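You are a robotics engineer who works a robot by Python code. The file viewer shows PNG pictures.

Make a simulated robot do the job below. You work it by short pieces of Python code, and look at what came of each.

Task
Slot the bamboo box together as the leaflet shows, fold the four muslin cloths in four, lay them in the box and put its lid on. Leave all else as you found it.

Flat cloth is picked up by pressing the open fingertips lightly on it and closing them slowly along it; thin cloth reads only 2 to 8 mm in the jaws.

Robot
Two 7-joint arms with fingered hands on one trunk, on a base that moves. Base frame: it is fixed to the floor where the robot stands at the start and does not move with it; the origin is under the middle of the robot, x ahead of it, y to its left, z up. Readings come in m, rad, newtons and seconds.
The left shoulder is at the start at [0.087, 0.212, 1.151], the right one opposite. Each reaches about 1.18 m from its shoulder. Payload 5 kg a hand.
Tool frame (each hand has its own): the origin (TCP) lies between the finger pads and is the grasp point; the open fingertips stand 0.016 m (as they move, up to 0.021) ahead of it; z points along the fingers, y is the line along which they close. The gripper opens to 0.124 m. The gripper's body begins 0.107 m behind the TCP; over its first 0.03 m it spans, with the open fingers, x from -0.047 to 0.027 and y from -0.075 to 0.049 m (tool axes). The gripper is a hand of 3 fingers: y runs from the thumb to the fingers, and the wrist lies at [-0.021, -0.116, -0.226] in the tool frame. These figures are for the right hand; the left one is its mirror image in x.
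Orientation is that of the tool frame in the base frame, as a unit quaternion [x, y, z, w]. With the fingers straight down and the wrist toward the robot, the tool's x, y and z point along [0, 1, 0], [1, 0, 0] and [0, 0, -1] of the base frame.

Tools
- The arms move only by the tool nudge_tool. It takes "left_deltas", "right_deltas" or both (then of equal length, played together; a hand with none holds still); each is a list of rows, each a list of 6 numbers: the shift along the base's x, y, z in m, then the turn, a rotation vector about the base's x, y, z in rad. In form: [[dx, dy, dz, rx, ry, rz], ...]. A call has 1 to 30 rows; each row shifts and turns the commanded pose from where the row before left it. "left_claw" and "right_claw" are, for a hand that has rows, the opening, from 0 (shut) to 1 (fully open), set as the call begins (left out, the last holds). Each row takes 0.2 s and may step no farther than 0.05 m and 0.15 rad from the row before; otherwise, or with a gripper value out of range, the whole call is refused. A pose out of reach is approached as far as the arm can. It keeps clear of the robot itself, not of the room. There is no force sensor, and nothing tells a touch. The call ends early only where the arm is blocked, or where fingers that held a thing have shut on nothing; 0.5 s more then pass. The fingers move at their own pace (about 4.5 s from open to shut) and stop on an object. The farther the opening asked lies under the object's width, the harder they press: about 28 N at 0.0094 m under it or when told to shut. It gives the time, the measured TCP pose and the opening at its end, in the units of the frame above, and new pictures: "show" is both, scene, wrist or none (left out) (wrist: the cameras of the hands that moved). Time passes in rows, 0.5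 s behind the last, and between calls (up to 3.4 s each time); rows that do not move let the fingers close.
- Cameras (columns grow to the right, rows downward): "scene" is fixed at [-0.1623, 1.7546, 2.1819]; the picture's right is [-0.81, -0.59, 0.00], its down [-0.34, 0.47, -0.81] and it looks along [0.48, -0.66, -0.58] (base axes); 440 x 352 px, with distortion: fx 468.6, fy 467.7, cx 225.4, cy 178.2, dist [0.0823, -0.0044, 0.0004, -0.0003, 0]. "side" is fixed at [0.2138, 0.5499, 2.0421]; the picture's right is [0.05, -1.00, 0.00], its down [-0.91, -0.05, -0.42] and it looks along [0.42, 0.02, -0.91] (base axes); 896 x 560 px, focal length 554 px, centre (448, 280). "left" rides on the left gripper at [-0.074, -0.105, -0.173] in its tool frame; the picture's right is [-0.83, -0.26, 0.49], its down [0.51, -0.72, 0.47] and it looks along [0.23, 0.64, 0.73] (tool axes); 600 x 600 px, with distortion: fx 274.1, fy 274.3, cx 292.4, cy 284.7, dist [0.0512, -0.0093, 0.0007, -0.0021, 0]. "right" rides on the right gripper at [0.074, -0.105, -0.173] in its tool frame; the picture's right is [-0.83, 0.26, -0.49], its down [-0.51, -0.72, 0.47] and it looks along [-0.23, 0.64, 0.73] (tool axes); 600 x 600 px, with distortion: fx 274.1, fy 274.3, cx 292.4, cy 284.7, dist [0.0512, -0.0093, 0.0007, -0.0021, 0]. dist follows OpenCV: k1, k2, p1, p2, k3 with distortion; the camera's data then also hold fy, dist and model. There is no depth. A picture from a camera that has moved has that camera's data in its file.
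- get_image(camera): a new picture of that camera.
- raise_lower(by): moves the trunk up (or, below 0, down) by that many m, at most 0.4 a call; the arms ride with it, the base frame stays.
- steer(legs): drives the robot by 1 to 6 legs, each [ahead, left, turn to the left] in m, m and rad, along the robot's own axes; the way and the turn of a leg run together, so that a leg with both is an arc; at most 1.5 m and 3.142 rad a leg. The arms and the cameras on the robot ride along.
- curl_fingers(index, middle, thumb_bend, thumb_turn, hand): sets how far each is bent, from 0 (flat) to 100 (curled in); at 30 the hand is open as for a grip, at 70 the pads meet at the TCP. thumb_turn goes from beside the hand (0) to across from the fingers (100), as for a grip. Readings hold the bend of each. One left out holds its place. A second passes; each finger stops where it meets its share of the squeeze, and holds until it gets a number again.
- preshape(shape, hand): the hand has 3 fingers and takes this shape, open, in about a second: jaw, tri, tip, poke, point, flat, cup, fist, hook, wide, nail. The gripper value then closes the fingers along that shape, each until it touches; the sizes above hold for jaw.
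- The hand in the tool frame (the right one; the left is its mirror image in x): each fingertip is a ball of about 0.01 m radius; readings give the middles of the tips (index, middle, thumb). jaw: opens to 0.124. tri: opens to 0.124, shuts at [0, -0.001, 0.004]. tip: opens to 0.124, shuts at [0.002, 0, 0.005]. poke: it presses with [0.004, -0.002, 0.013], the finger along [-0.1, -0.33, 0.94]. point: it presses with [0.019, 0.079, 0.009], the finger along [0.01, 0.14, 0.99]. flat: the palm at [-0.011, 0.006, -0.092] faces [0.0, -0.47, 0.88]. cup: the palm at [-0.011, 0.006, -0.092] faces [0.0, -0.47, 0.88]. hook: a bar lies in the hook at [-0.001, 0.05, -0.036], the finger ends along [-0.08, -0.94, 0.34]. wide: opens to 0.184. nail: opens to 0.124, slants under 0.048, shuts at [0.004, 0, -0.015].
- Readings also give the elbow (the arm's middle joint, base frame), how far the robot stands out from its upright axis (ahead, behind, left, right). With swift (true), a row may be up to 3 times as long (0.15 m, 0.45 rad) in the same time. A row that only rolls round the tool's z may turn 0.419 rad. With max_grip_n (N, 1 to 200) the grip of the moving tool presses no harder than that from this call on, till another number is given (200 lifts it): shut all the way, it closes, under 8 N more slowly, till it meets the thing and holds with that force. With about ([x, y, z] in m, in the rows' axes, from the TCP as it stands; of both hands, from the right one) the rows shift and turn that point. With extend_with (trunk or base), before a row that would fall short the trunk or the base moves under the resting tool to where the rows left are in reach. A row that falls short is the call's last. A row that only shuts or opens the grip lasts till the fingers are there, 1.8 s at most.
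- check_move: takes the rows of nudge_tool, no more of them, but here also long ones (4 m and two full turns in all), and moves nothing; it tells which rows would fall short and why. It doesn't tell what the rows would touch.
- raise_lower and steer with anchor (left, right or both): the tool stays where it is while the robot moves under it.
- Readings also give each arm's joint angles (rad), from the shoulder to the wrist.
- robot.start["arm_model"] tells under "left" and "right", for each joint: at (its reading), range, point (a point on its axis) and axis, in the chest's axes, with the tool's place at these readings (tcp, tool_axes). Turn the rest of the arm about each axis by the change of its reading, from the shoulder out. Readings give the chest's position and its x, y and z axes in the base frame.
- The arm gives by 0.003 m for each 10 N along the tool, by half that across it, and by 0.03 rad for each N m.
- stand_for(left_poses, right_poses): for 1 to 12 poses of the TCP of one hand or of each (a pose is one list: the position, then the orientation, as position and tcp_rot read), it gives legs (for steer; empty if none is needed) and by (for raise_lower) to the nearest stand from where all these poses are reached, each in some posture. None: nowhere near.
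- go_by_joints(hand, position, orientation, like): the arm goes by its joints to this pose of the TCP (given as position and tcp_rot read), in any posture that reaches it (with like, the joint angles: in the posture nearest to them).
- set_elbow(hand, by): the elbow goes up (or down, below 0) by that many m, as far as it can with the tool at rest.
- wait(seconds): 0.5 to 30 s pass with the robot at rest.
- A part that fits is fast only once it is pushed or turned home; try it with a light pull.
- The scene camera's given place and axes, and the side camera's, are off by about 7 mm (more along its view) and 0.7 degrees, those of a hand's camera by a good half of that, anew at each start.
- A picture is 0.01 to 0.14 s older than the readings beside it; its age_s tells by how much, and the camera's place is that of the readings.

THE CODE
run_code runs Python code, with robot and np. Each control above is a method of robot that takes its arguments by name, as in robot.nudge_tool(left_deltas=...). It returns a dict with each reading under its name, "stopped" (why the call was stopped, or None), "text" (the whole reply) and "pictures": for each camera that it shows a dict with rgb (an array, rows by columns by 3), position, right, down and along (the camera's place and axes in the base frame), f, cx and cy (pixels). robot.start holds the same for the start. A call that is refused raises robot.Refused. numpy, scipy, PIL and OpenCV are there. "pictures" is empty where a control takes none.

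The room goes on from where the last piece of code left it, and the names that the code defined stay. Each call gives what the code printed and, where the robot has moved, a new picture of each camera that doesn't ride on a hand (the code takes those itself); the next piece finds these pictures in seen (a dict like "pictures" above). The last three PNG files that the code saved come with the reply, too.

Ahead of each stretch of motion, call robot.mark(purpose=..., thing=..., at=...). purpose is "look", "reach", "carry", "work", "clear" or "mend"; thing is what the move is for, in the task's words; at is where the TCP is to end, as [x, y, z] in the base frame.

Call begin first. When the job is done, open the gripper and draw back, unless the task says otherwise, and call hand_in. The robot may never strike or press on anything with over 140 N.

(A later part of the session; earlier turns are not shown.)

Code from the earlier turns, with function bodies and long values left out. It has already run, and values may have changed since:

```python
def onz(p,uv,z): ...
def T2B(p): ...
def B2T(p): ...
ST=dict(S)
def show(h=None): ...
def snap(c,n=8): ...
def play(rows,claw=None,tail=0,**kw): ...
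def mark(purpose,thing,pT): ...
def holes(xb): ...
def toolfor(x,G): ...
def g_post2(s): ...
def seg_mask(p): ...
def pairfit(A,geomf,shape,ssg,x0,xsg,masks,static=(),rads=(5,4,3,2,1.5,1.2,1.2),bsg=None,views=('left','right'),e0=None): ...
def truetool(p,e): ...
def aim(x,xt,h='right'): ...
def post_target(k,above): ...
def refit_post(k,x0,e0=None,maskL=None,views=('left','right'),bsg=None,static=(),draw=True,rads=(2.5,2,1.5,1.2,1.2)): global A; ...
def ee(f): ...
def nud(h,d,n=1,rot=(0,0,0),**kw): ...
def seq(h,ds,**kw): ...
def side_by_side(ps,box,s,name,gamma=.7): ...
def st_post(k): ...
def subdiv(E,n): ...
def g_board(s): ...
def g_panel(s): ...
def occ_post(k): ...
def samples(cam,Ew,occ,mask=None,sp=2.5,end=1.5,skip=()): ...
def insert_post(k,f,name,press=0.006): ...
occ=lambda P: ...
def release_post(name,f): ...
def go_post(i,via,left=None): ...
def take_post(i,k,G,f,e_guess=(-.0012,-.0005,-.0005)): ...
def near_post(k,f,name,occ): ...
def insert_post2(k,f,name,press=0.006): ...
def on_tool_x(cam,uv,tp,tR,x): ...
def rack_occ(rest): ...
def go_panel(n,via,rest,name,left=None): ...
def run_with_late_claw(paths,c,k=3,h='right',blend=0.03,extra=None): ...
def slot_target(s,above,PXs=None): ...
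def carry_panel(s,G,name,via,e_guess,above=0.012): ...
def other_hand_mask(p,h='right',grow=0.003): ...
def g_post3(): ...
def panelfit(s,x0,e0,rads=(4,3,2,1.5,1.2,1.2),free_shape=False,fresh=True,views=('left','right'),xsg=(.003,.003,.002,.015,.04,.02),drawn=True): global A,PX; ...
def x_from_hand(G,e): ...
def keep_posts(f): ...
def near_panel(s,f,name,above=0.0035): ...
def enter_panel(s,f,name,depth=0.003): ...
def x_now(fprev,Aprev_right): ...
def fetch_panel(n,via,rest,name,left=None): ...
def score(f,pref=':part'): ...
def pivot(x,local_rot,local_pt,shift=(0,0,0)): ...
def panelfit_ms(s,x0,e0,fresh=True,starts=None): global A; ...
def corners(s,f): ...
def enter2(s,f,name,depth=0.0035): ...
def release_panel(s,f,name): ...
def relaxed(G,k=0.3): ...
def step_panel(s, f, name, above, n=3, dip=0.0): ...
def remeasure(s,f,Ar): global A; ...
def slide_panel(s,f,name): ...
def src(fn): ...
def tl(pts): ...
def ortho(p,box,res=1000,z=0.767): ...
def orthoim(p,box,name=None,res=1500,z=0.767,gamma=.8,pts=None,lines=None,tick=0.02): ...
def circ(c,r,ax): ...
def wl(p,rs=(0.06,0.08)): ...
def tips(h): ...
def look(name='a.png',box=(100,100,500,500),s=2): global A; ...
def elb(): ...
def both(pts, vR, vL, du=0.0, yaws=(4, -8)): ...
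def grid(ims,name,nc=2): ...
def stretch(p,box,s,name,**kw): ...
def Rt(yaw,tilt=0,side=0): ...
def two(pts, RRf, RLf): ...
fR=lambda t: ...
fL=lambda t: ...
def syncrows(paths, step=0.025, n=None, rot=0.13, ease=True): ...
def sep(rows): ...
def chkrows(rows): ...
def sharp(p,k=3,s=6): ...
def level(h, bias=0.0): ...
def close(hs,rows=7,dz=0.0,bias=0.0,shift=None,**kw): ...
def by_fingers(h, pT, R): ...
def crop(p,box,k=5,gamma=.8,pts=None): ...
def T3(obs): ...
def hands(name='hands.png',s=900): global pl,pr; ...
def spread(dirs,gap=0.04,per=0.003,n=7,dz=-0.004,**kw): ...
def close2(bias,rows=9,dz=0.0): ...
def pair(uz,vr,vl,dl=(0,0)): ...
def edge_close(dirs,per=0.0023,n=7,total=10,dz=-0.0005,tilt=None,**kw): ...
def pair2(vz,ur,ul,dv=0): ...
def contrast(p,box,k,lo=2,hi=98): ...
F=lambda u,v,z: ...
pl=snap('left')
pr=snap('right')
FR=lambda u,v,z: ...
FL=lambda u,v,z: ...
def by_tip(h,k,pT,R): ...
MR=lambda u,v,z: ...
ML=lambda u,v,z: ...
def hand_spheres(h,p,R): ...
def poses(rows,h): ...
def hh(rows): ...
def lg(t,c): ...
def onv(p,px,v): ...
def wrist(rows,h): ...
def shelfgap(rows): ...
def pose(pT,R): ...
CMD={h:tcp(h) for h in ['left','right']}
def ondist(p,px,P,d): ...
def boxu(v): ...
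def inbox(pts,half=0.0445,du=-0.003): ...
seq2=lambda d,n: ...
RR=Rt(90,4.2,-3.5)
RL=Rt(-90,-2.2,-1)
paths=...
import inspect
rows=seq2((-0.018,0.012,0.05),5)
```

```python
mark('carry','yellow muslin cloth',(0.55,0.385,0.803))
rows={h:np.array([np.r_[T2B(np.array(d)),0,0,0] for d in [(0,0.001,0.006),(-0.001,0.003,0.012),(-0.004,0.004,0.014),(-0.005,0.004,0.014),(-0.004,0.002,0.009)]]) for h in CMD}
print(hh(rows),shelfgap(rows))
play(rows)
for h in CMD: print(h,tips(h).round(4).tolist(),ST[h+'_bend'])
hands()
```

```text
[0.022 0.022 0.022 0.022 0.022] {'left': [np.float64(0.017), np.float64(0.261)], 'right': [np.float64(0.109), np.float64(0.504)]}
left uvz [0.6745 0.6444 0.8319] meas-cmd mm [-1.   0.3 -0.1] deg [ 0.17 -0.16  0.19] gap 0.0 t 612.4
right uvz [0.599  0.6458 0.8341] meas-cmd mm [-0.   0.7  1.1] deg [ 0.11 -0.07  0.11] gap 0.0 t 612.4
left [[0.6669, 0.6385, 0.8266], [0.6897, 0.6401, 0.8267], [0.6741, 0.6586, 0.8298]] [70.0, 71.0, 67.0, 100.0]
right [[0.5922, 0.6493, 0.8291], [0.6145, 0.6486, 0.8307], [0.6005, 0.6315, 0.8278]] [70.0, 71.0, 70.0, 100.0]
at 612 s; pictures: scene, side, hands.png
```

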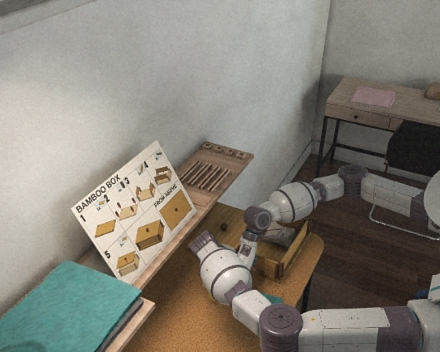

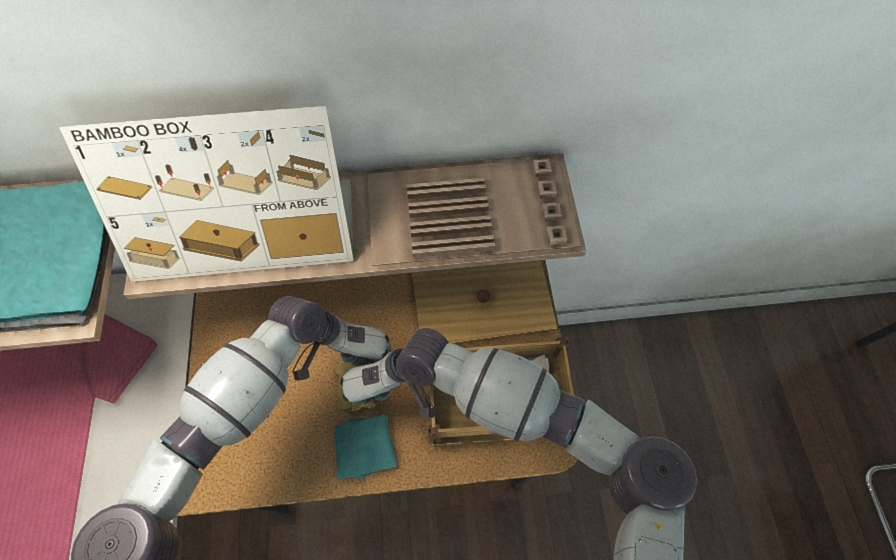

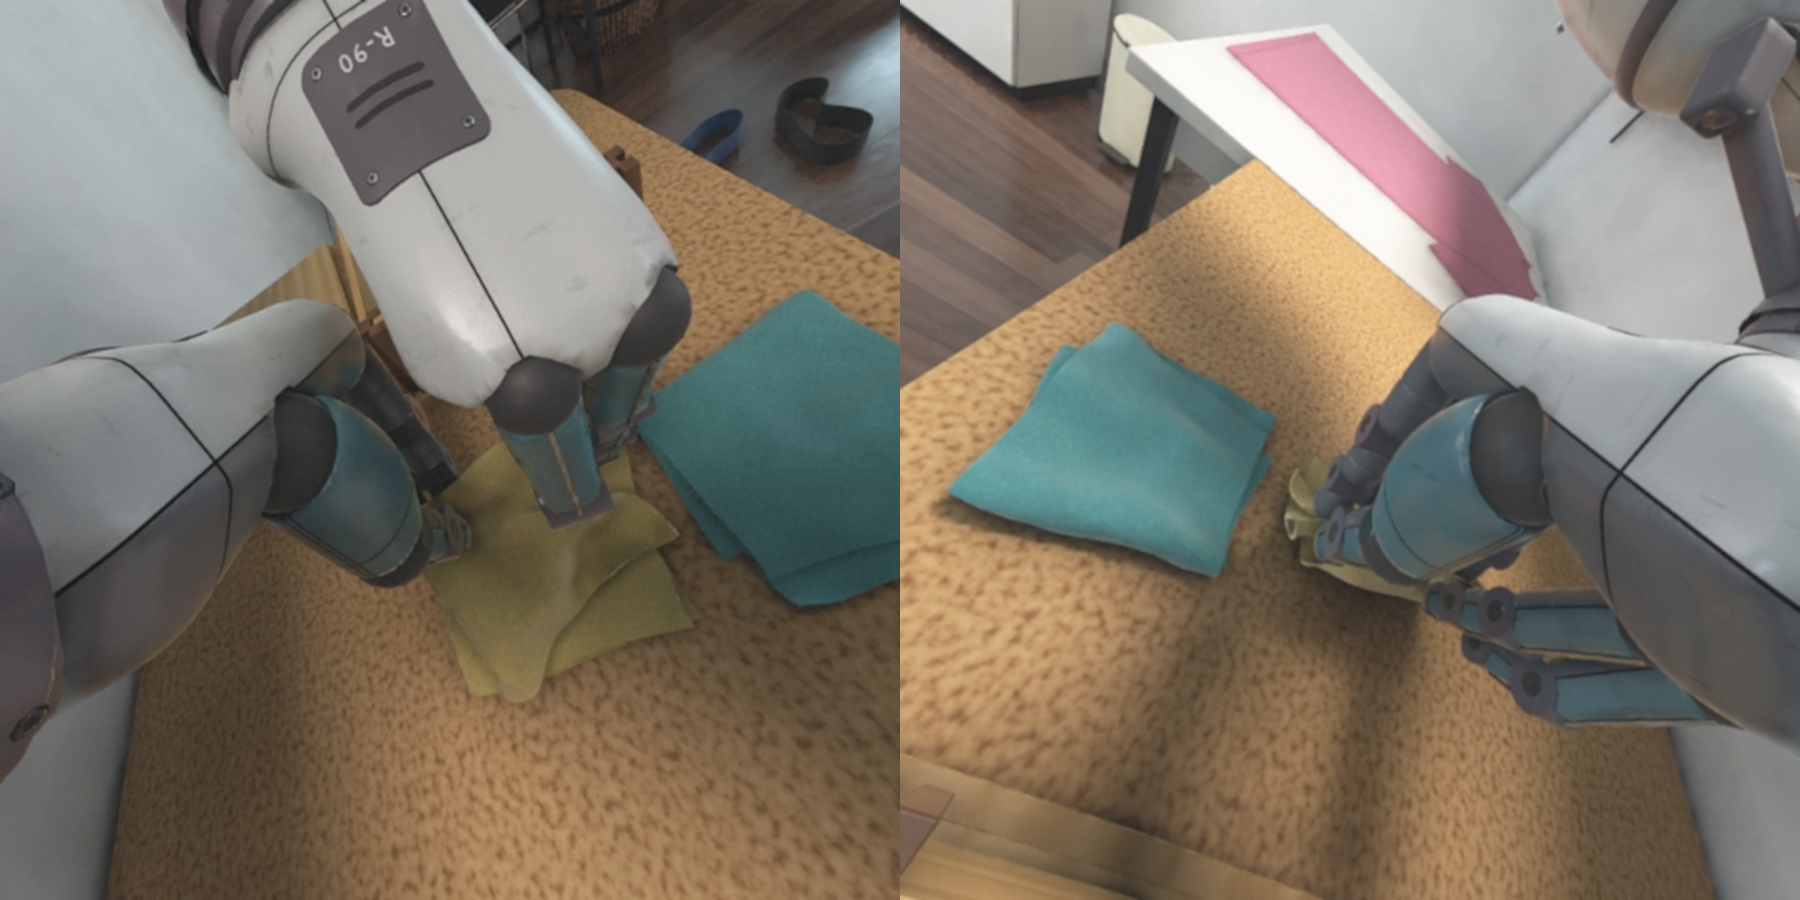

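```python
RR=Rt(88,0,-1.5); RL=Rt(-92,0,-1.5)
half=0.038
P={'right':[((0.590,0.650,0.875),Rt(90,2.5,-3)),((0.572,0.625,0.915),Rt(89,1,-2)),((boxu(0.565)-0.005-half,0.565,0.921),RR)],
   'left':[((0.6665,0.649,0.8745),Rt(-90,-1.5,-1)),((0.6483,0.623,0.915),Rt(-91,-0.5,-1.5)),((boxu(0.565)-0.005+half,0.5625,0.921),RL)]}
rows=syncrows(P,step=0.02)
print(len(rows['left']),hh(rows),shelfgap(rows)); print(chkrows(rows))
```

```text
11 [0.022 0.021 0.021 0.02  0.02  0.019 0.019 0.019 0.018 0.018 0.018] {'right': [np.float64(0.114), np.float64(0.492)], 'left': [np.float64(0.02), np.float64(0.252)]}
11 rows ok
True
at 612 s; pictures: scene, side
```

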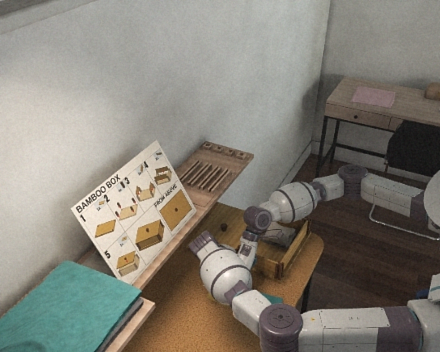

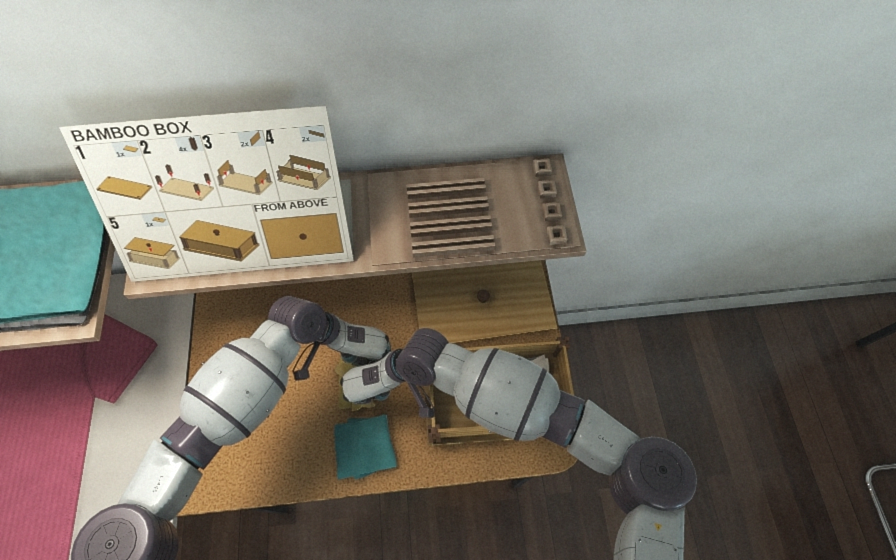

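```python
play(rows)
print(elb())
hands()
```

```text
right uvz [0.5511 0.565  0.9213] meas-cmd mm [ 0.9 -0.   0.3] deg [ 0.12 -0.12  0.14] gap 0.0 t 615.1
left uvz [0.6263 0.5624 0.9215] meas-cmd mm [ 0.1 -0.1  0.5] deg [ 0.23  0.2  -0.09] gap 0.0 t 615.1
elbows [0.337  0.9806 1.1548] [0.3152 0.0819 1.1309]
None
at 616 s; pictures: scene, side, hands.png
```

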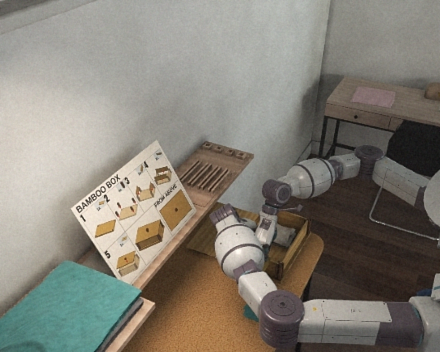

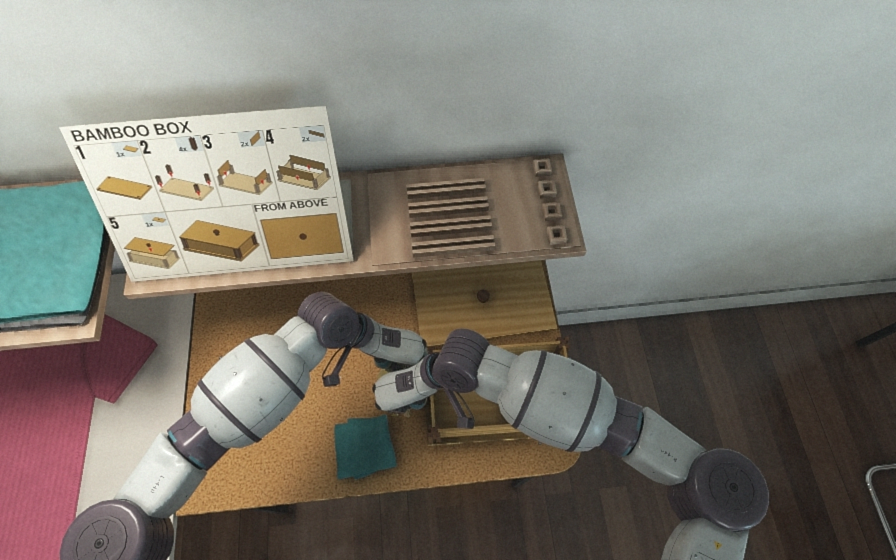

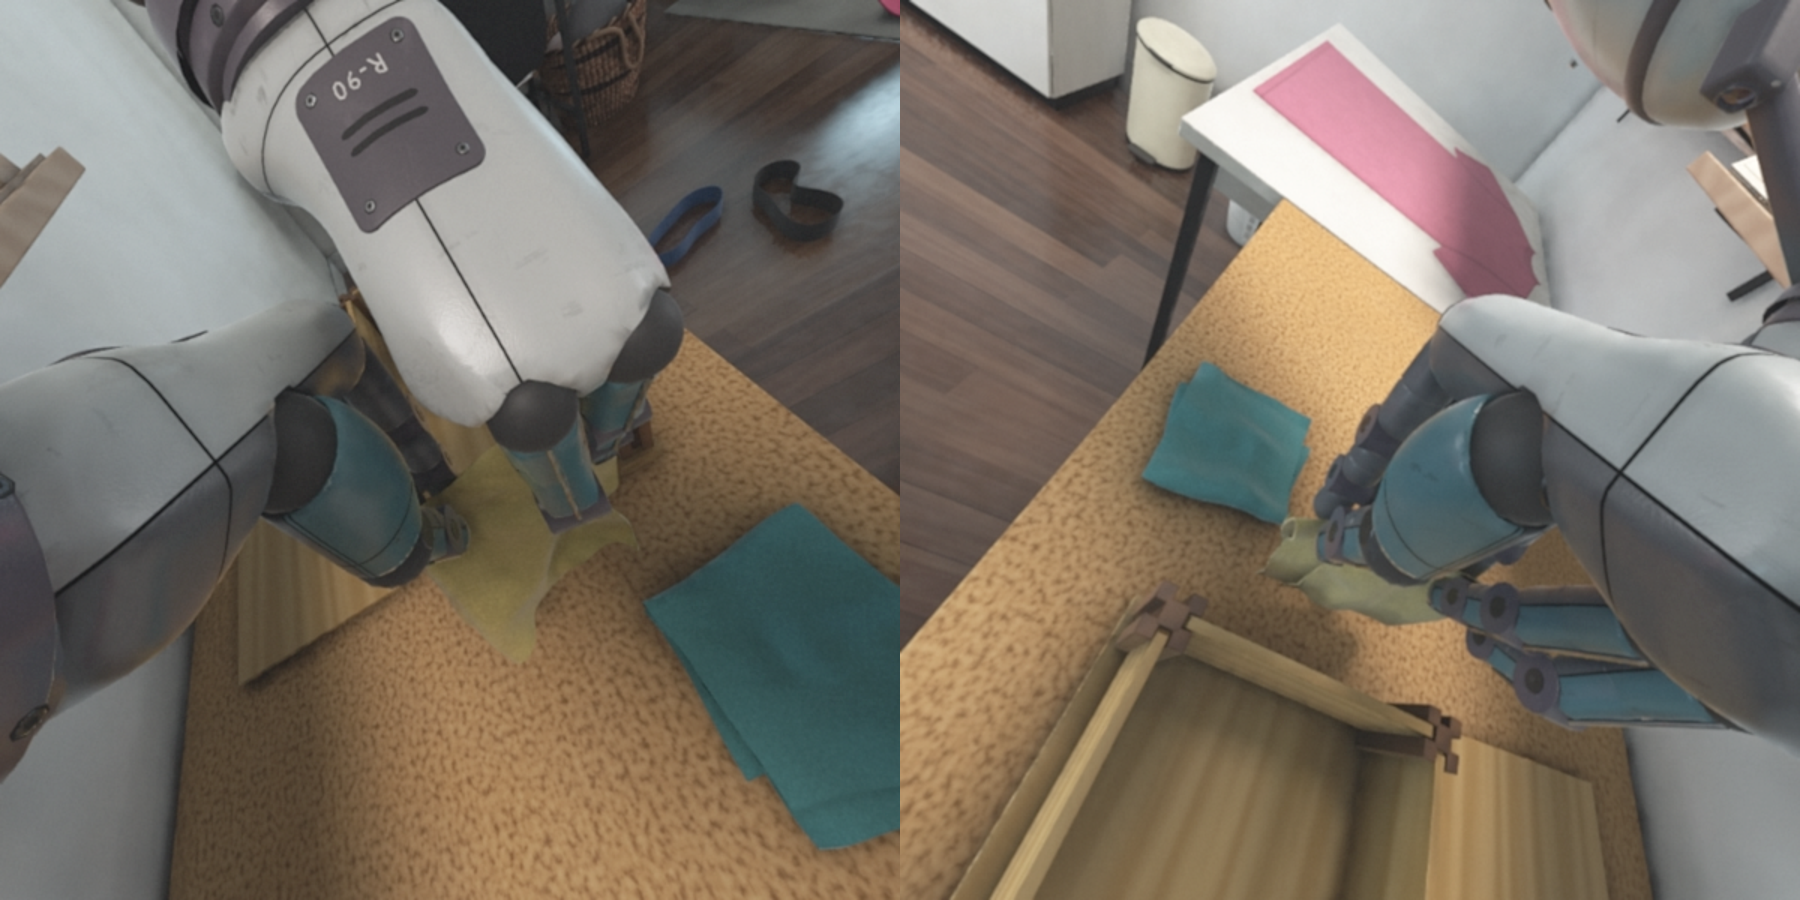

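```python
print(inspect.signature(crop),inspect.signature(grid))
a=crop(pr,(220,310,400,450),5,0.8); b=crop(pl,(250,290,450,460),5,0.7)
grid([a,b],'c.png',2)
pts=[(0.512,0.897),(0.468,0.882),(0.428,0.859),(0.398,0.828),(0.385,0.803)]
P=inbox(pts,half=0.038,du=-0.003)
P['left']=[((p[0],p[1]-0.0025,p[2]),R) for p,R in P['left']]
rows=syncrows(P,step=0.018)
print(len(rows['left']),hh(rows),shelfgap(rows)); chkrows(rows)
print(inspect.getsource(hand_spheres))
```

```text
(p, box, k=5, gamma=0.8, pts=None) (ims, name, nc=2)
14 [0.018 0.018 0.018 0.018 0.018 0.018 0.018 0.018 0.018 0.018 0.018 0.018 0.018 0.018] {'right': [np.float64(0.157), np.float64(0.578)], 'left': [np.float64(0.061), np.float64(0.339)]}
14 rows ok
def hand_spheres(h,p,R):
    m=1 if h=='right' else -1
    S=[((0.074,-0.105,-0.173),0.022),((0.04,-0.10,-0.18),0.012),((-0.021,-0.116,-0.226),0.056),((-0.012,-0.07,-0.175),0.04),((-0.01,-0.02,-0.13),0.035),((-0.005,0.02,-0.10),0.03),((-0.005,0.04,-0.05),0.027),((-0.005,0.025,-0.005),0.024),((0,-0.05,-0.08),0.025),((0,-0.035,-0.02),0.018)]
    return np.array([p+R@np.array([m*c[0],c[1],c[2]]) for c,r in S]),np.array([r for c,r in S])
at 616 s; pictures: scene, side, c.png
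```

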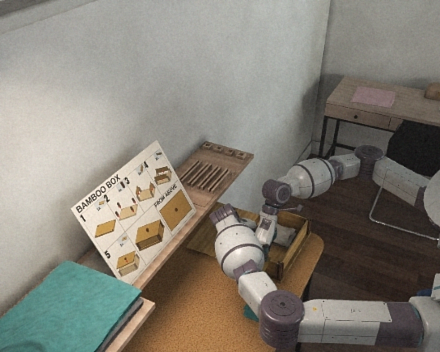

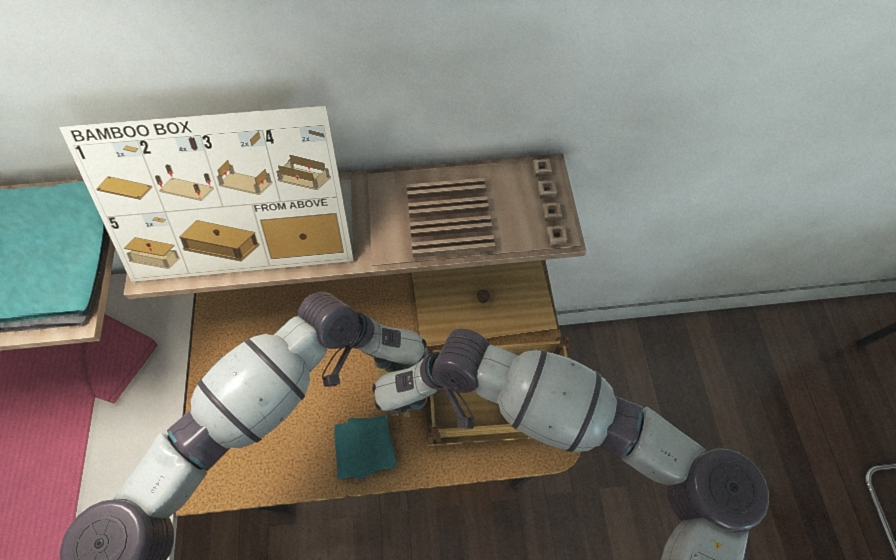

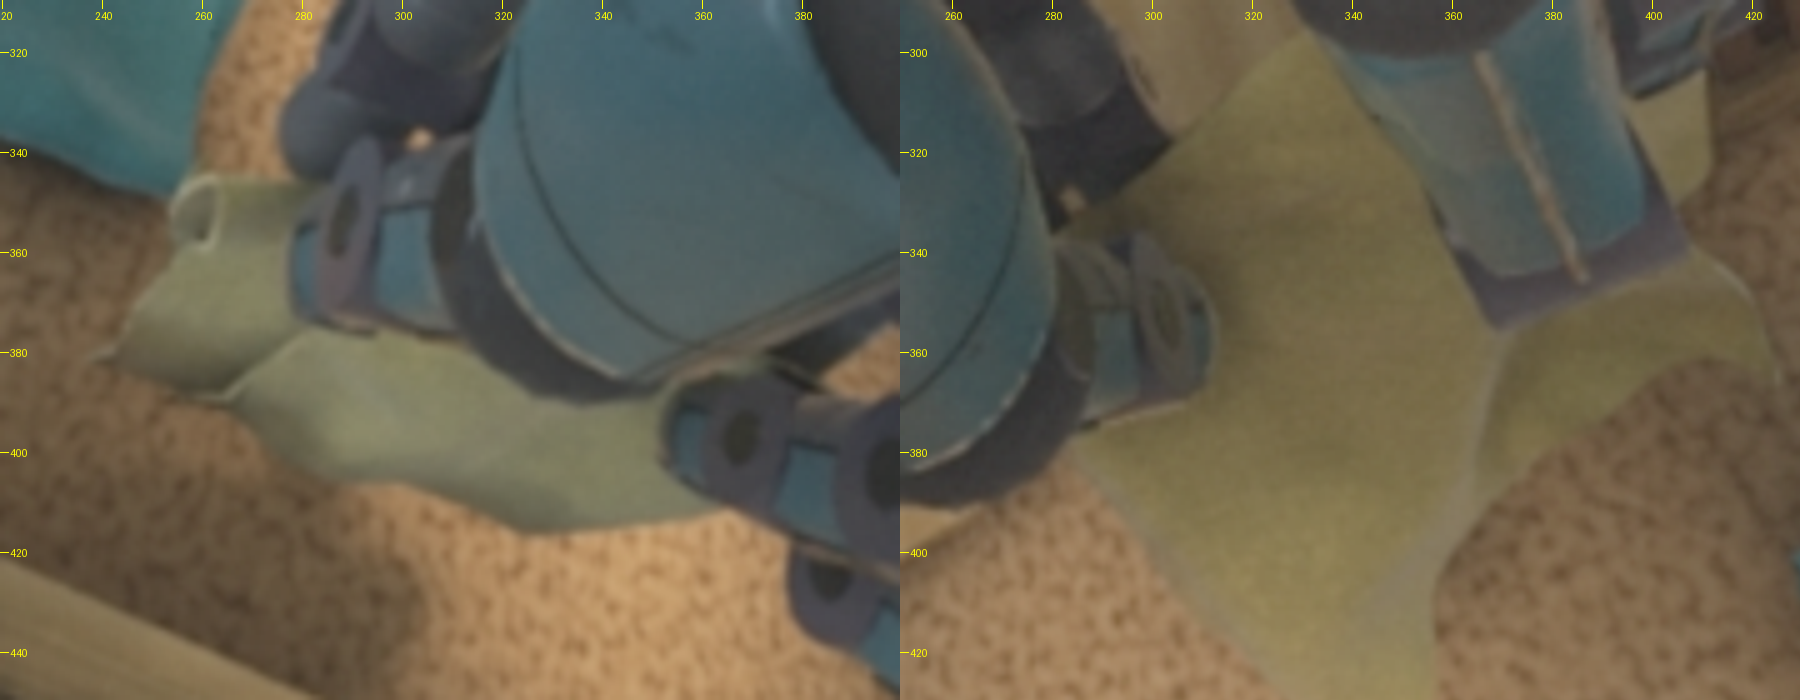

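```python
play(rows)
for h in CMD: print(h,tips(h).round(4).tolist(),ST[h+'_bend'])
hands()
```

```text
right uvz [0.5465 0.3853 0.8037] meas-cmd mm [0.4 0.3 0.7] deg [ 0.01 -0.11  0.25] gap 0.0 t 619.0
left uvz [0.6221 0.3824 0.804 ] meas-cmd mm [ 0.  -0.1  1. ] deg [ 0.11  0.21 -0.09] gap 0.0 t 619.0
left [[0.6142, 0.3765, 0.799], [0.637, 0.3772, 0.7987], [0.6223, 0.3965, 0.8013]] [70.0, 71.0, 67.0, 100.0]
right [[0.5397, 0.3886, 0.7987], [0.5627, 0.3879, 0.7992], [0.5474, 0.3704, 0.7984]] [70.0, 71.0, 70.0, 100.0]
at 619 s; pictures: scene, side, hands.png
```

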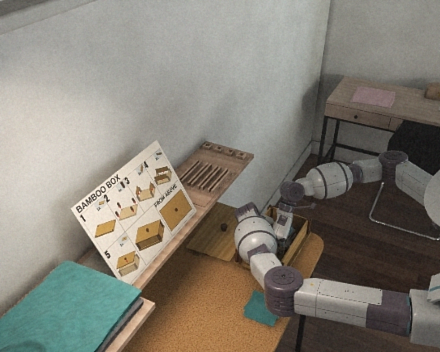

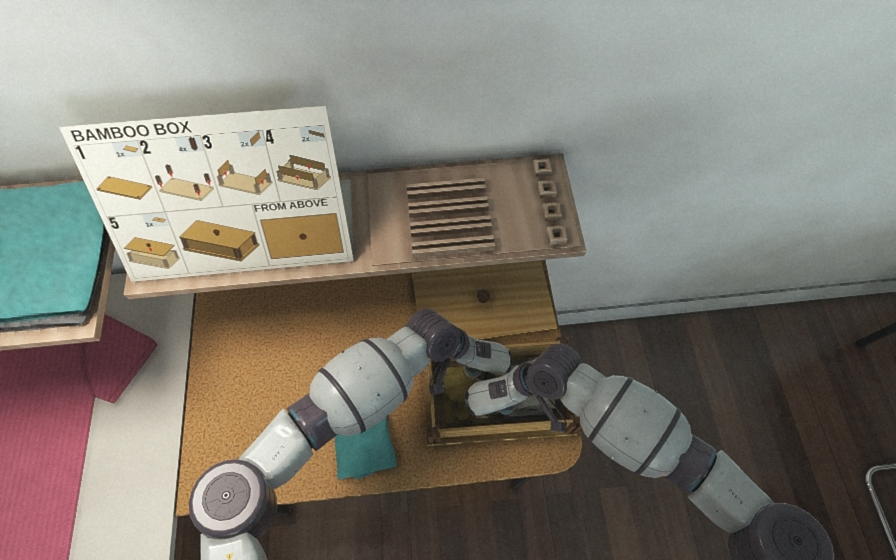

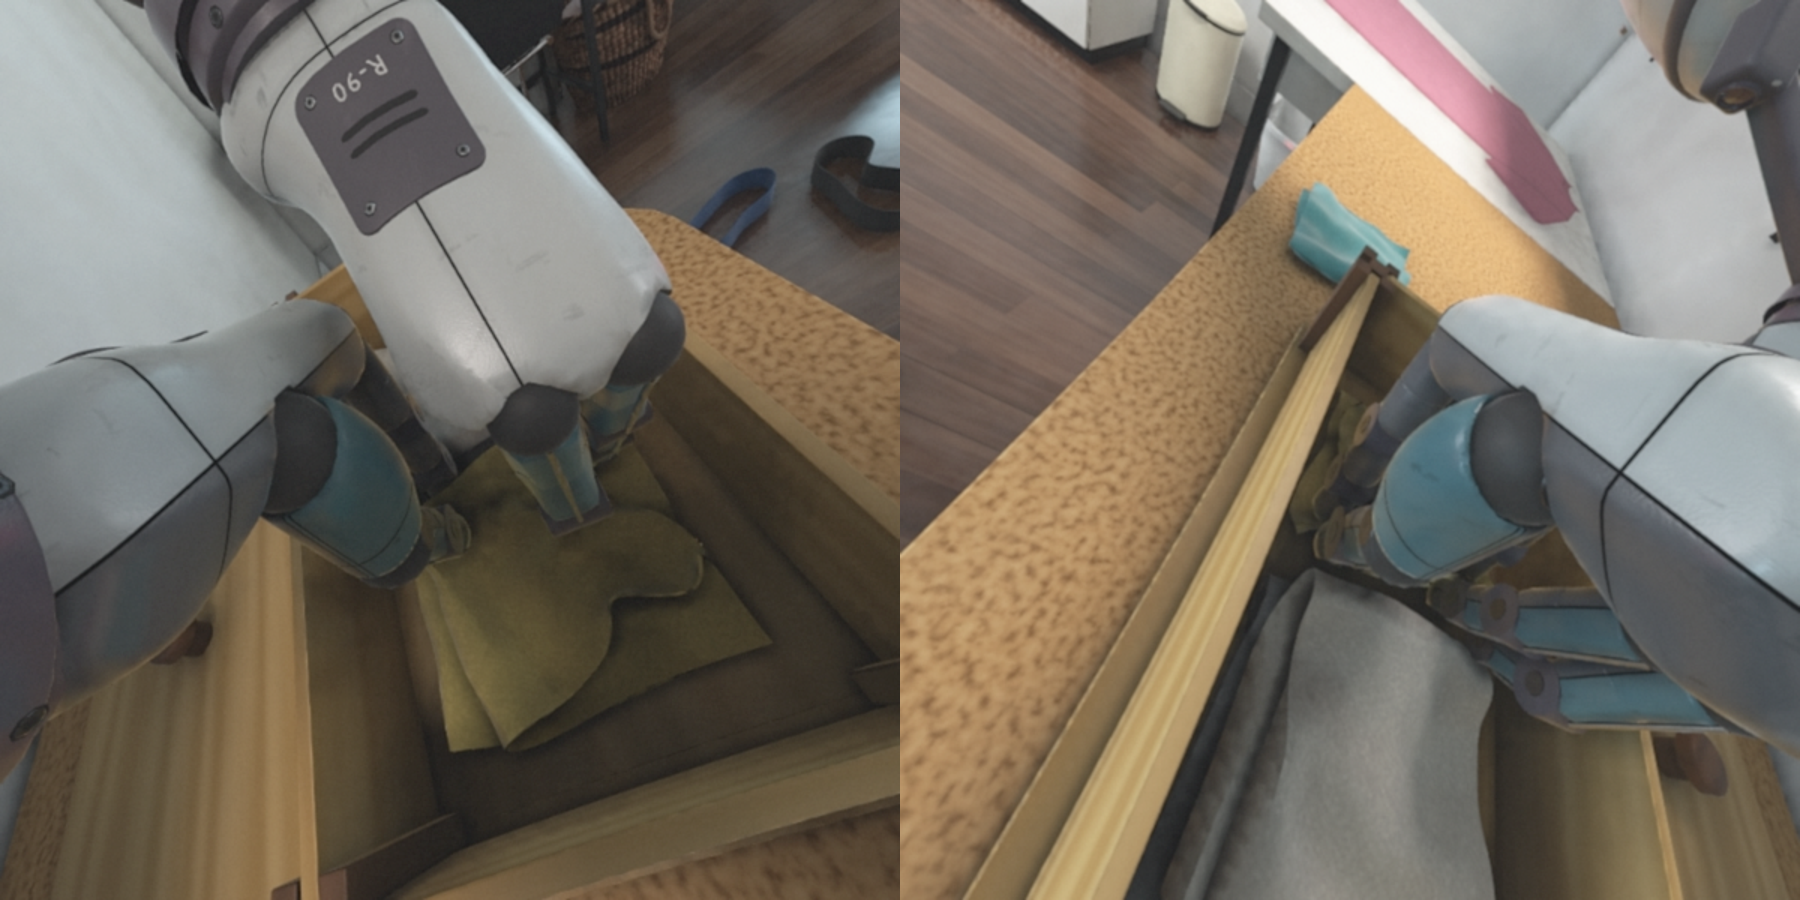

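```python
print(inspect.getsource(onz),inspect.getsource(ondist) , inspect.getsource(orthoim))
a=orthoim(pr,(0.48,0.70,0.19,0.52),'o1.png',res=0.0004,z=0.80,gamma=0.7)
b=orthoim(pl,(0.48,0.70,0.19,0.52),'o2.png',res=0.0004,z=0.783,gamma=0.6)
```

```text
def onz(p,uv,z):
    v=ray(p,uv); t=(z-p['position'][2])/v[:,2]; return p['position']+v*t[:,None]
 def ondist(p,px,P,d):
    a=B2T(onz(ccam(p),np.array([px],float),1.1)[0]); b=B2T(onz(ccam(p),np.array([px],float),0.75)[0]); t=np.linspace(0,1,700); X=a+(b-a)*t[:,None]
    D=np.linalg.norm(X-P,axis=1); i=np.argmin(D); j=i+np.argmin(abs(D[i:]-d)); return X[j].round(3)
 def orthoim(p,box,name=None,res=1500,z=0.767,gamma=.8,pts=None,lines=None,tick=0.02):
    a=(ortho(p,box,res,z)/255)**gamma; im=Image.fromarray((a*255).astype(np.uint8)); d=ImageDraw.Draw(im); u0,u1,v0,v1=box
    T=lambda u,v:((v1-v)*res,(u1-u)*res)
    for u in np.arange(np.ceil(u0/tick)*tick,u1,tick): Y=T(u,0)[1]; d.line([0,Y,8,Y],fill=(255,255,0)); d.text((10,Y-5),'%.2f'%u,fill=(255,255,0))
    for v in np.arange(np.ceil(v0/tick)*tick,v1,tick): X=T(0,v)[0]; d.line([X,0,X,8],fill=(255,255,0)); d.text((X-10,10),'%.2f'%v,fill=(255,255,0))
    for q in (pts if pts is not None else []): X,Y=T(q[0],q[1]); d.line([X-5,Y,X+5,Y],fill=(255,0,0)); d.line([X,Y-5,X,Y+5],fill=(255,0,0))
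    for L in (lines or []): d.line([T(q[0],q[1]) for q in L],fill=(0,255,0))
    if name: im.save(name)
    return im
at 619 s; pictures: none, as the robot has not moved
```

```python
a=orthoim(pr,(0.48,0.70,0.19,0.52),None,res=2600,z=0.80,gamma=0.7)
b=orthoim(pl,(0.48,0.70,0.19,0.52),None,res=2600,z=0.783,gamma=0.6)
grid([a,b],'c.png',2)
```

```text
at 619 s; pictures: c.png
```

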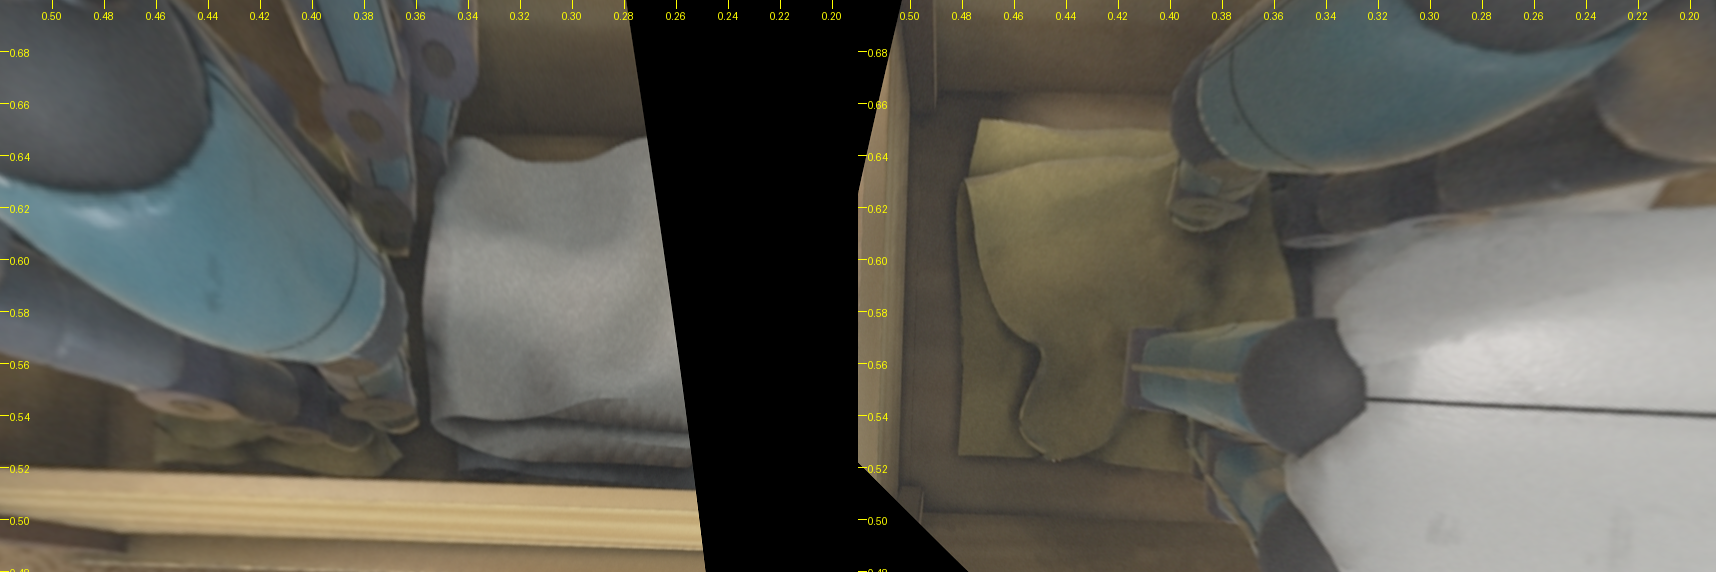

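```python
mark('clear','yellow muslin cloth',(0.546,0.375,0.885))
ds=[(0,0,-0.003),(0,-0.001,0),(0,-0.001,0),(0,-0.0015,0.002),(0,-0.003,0.006),(0,-0.003,0.009),(0,-0.003,0.013),(0,0,0.018),(0,0.001,0.021),(0,0.002,0.016)]
rows={h:np.array([np.r_[T2B(np.array(d)),0,0,0] for d in ds]) for h in CMD}
print(hh(rows),shelfgap(rows))
play(rows,claw={'left':0.04/0.124,'right':0.04/0.124})
hands()
```

```text
[0.018 0.018 0.018 0.018 0.018 0.018 0.018 0.018 0.018 0.018] {'left': [np.float64(0.066), np.float64(0.518)], 'right': [np.float64(0.162), np.float64(0.754)]}
left uvz [0.6224 0.3725 0.886 ] meas-cmd mm [ 0.3 -0.5  1. ] deg [ 0.11  0.21 -0.21] gap 0.0403 t 622.2
right uvz [0.5463 0.3758 0.8857] meas-cmd mm [0.2 0.3 0.7] deg [-0.09  0.02  0.14] gap 0.0401 t 622.2
at 622 s; pictures: scene, side, hands.png
```

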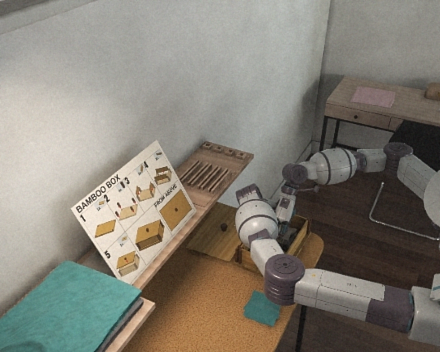

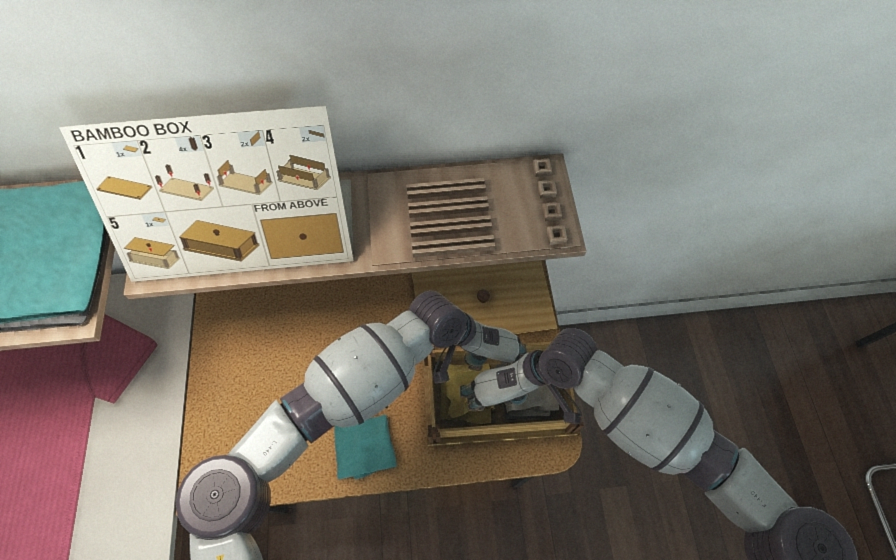

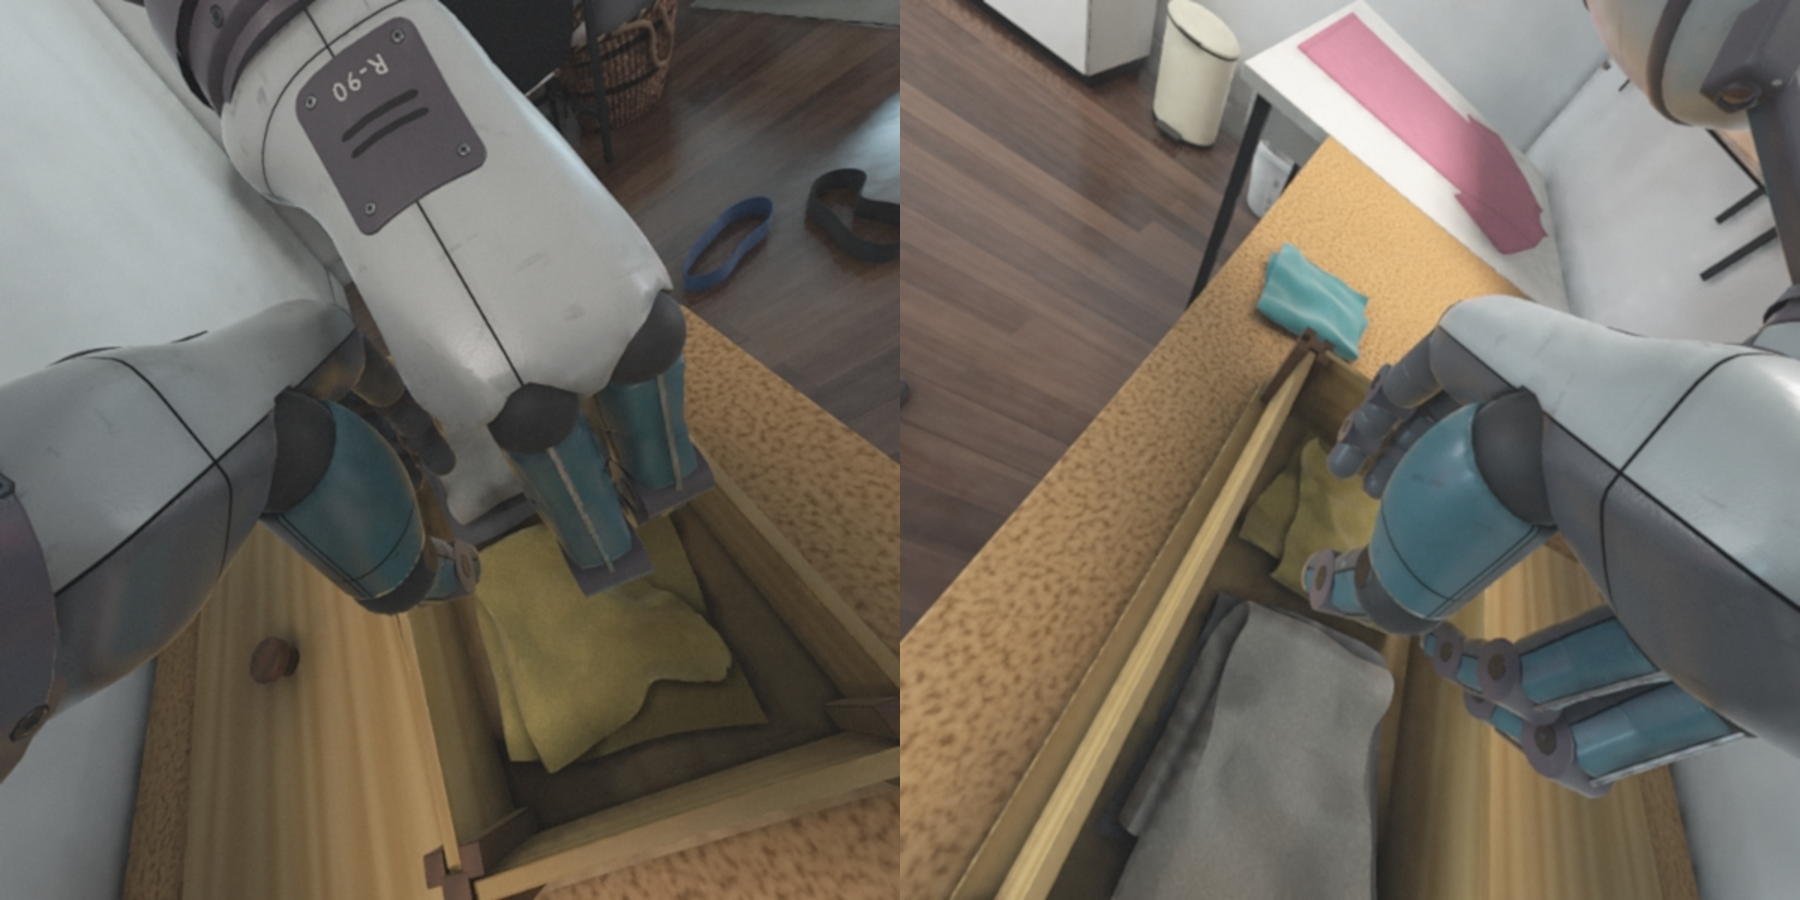

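```python
a=orthoim(pr,(0.48,0.70,0.19,0.52),None,res=2600,z=0.787,gamma=0.6)
b=orthoim(pl,(0.48,0.70,0.19,0.52),None,res=2600,z=0.785,gamma=0.6)
ps=snap('side')
c=orthoim(ps,(0.40,0.62,0.50,0.83),None,res=2600,z=0.772,gamma=0.7)
d=orthoim(pr,(0.40,0.62,0.50,0.83),None,res=2600,z=0.772,gamma=0.9)
grid([a,b,c,d],'c.png',2)
```

```text
at 622 s; pictures: c.png
```

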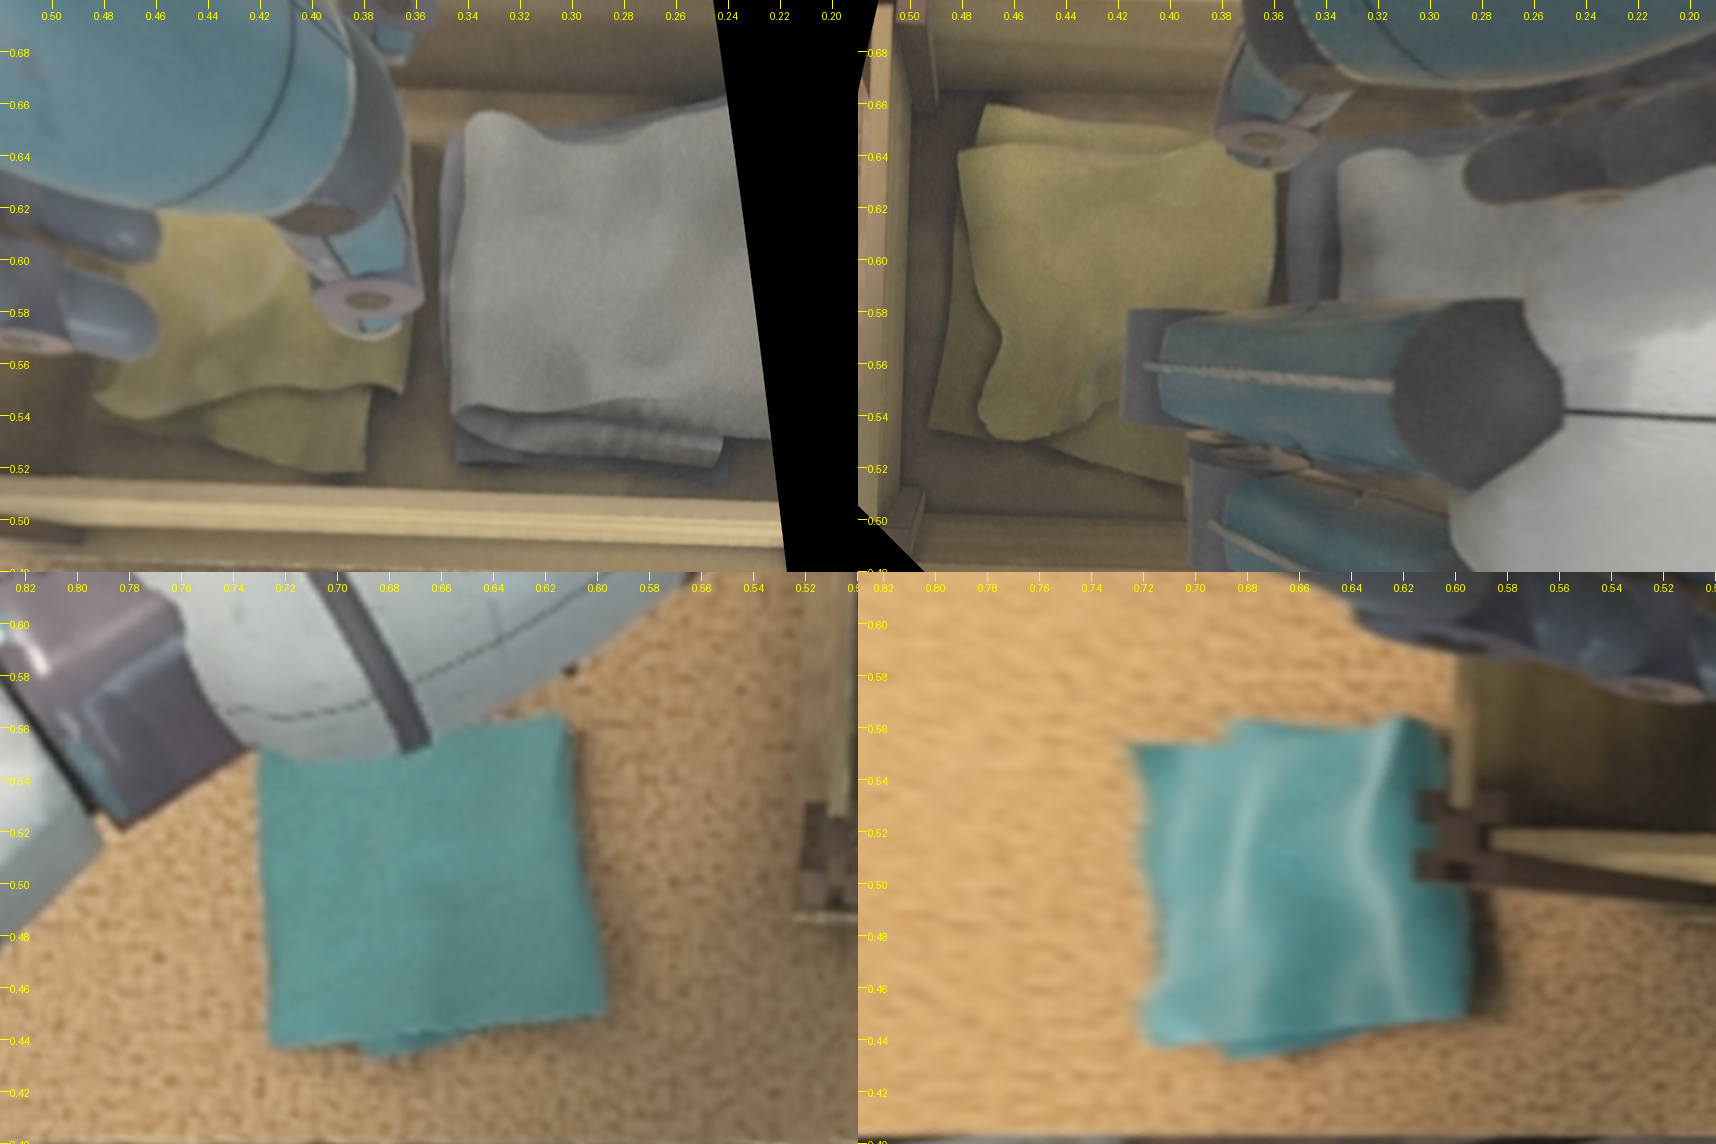

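```python
mark('reach','teal muslin cloth',(0.469,0.620,0.778))
RRt=Rt(95,4.2,-3.5); RLt=Rt(-85,-2.2,-3.5)
P={'right':[((0.535,0.44,0.897),Rt(90,1,-2)),((0.49,0.575,0.892),Rt(94,3.5,-3.5)),((0.469,0.620,0.845),RRt)],
   'left':[((0.610,0.44,0.897),Rt(-90,-0.5,-2)),((0.5605,0.581,0.892),Rt(-86,-2,-3.5)),((0.538,0.627,0.845),RLt)]}
rows=syncrows(P,step=0.035)
print(hh(rows),shelfgap(rows))
# clearance of hand spheres to box rim
def rimgap(rows):
    o={}
    for h in rows:
        d=[]
        for p,R in poses(rows,h):
            m=1 if h=='right' else -1
            Q=np.array([p+R@np.array([m*a,b,c]) for a,b,c in [(0.009,0.031,0.004),(-0.016,0.031,0.005),(0,-0.031,0.003)]]); Q=np.array([B2T(q) for q in Q])
            lo=np.array([0.485,0.185,0.76]); hi=np.array([0.69,0.522,0.853])
            d.append((np.linalg.norm(np.maximum(0,np.maximum(lo-Q,Q-hi)),axis=1)-0.011).min())
        o[h]=np.round(d,3)
    return o
print(rimgap(rows))
if chkrows(rows) and hh(rows).min()>=0.012:
    play(rows,claw={'left':0.042/0.124,'right':0.042/0.124}); elb(); hands()
```

```text
[0.018 0.018 0.019 0.019 0.02  0.02  0.02  0.02  0.019 0.019] {'right': [np.float64(0.163), np.float64(0.554)], 'left': [np.float64(0.068), np.float64(0.294)]}
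{'right': array([0.02 , 0.026, 0.029, 0.029, 0.028, 0.026, 0.028, 0.037, 0.05 , 0.058]), 'left': array([0.019, 0.024, 0.027, 0.027, 0.025, 0.024, 0.03 , 0.043, 0.055, 0.062])}
10 rows ok
right uvz [0.4686 0.6201 0.8461] meas-cmd mm [-0.4  0.1  1.1] deg [ 0.22 -0.15 -0.15] gap 0.0418 t 624.8
left uvz [0.538  0.6265 0.8462] meas-cmd mm [-0.  -0.5  1.2] deg [-0.03 -0.08  0.1 ] gap 0.0401 t 624.8
elbows [0.2776 1.0694 1.139 ] [0.3102 0.0826 1.0798]
at 625 s; pictures: scene, side, hands.png
```

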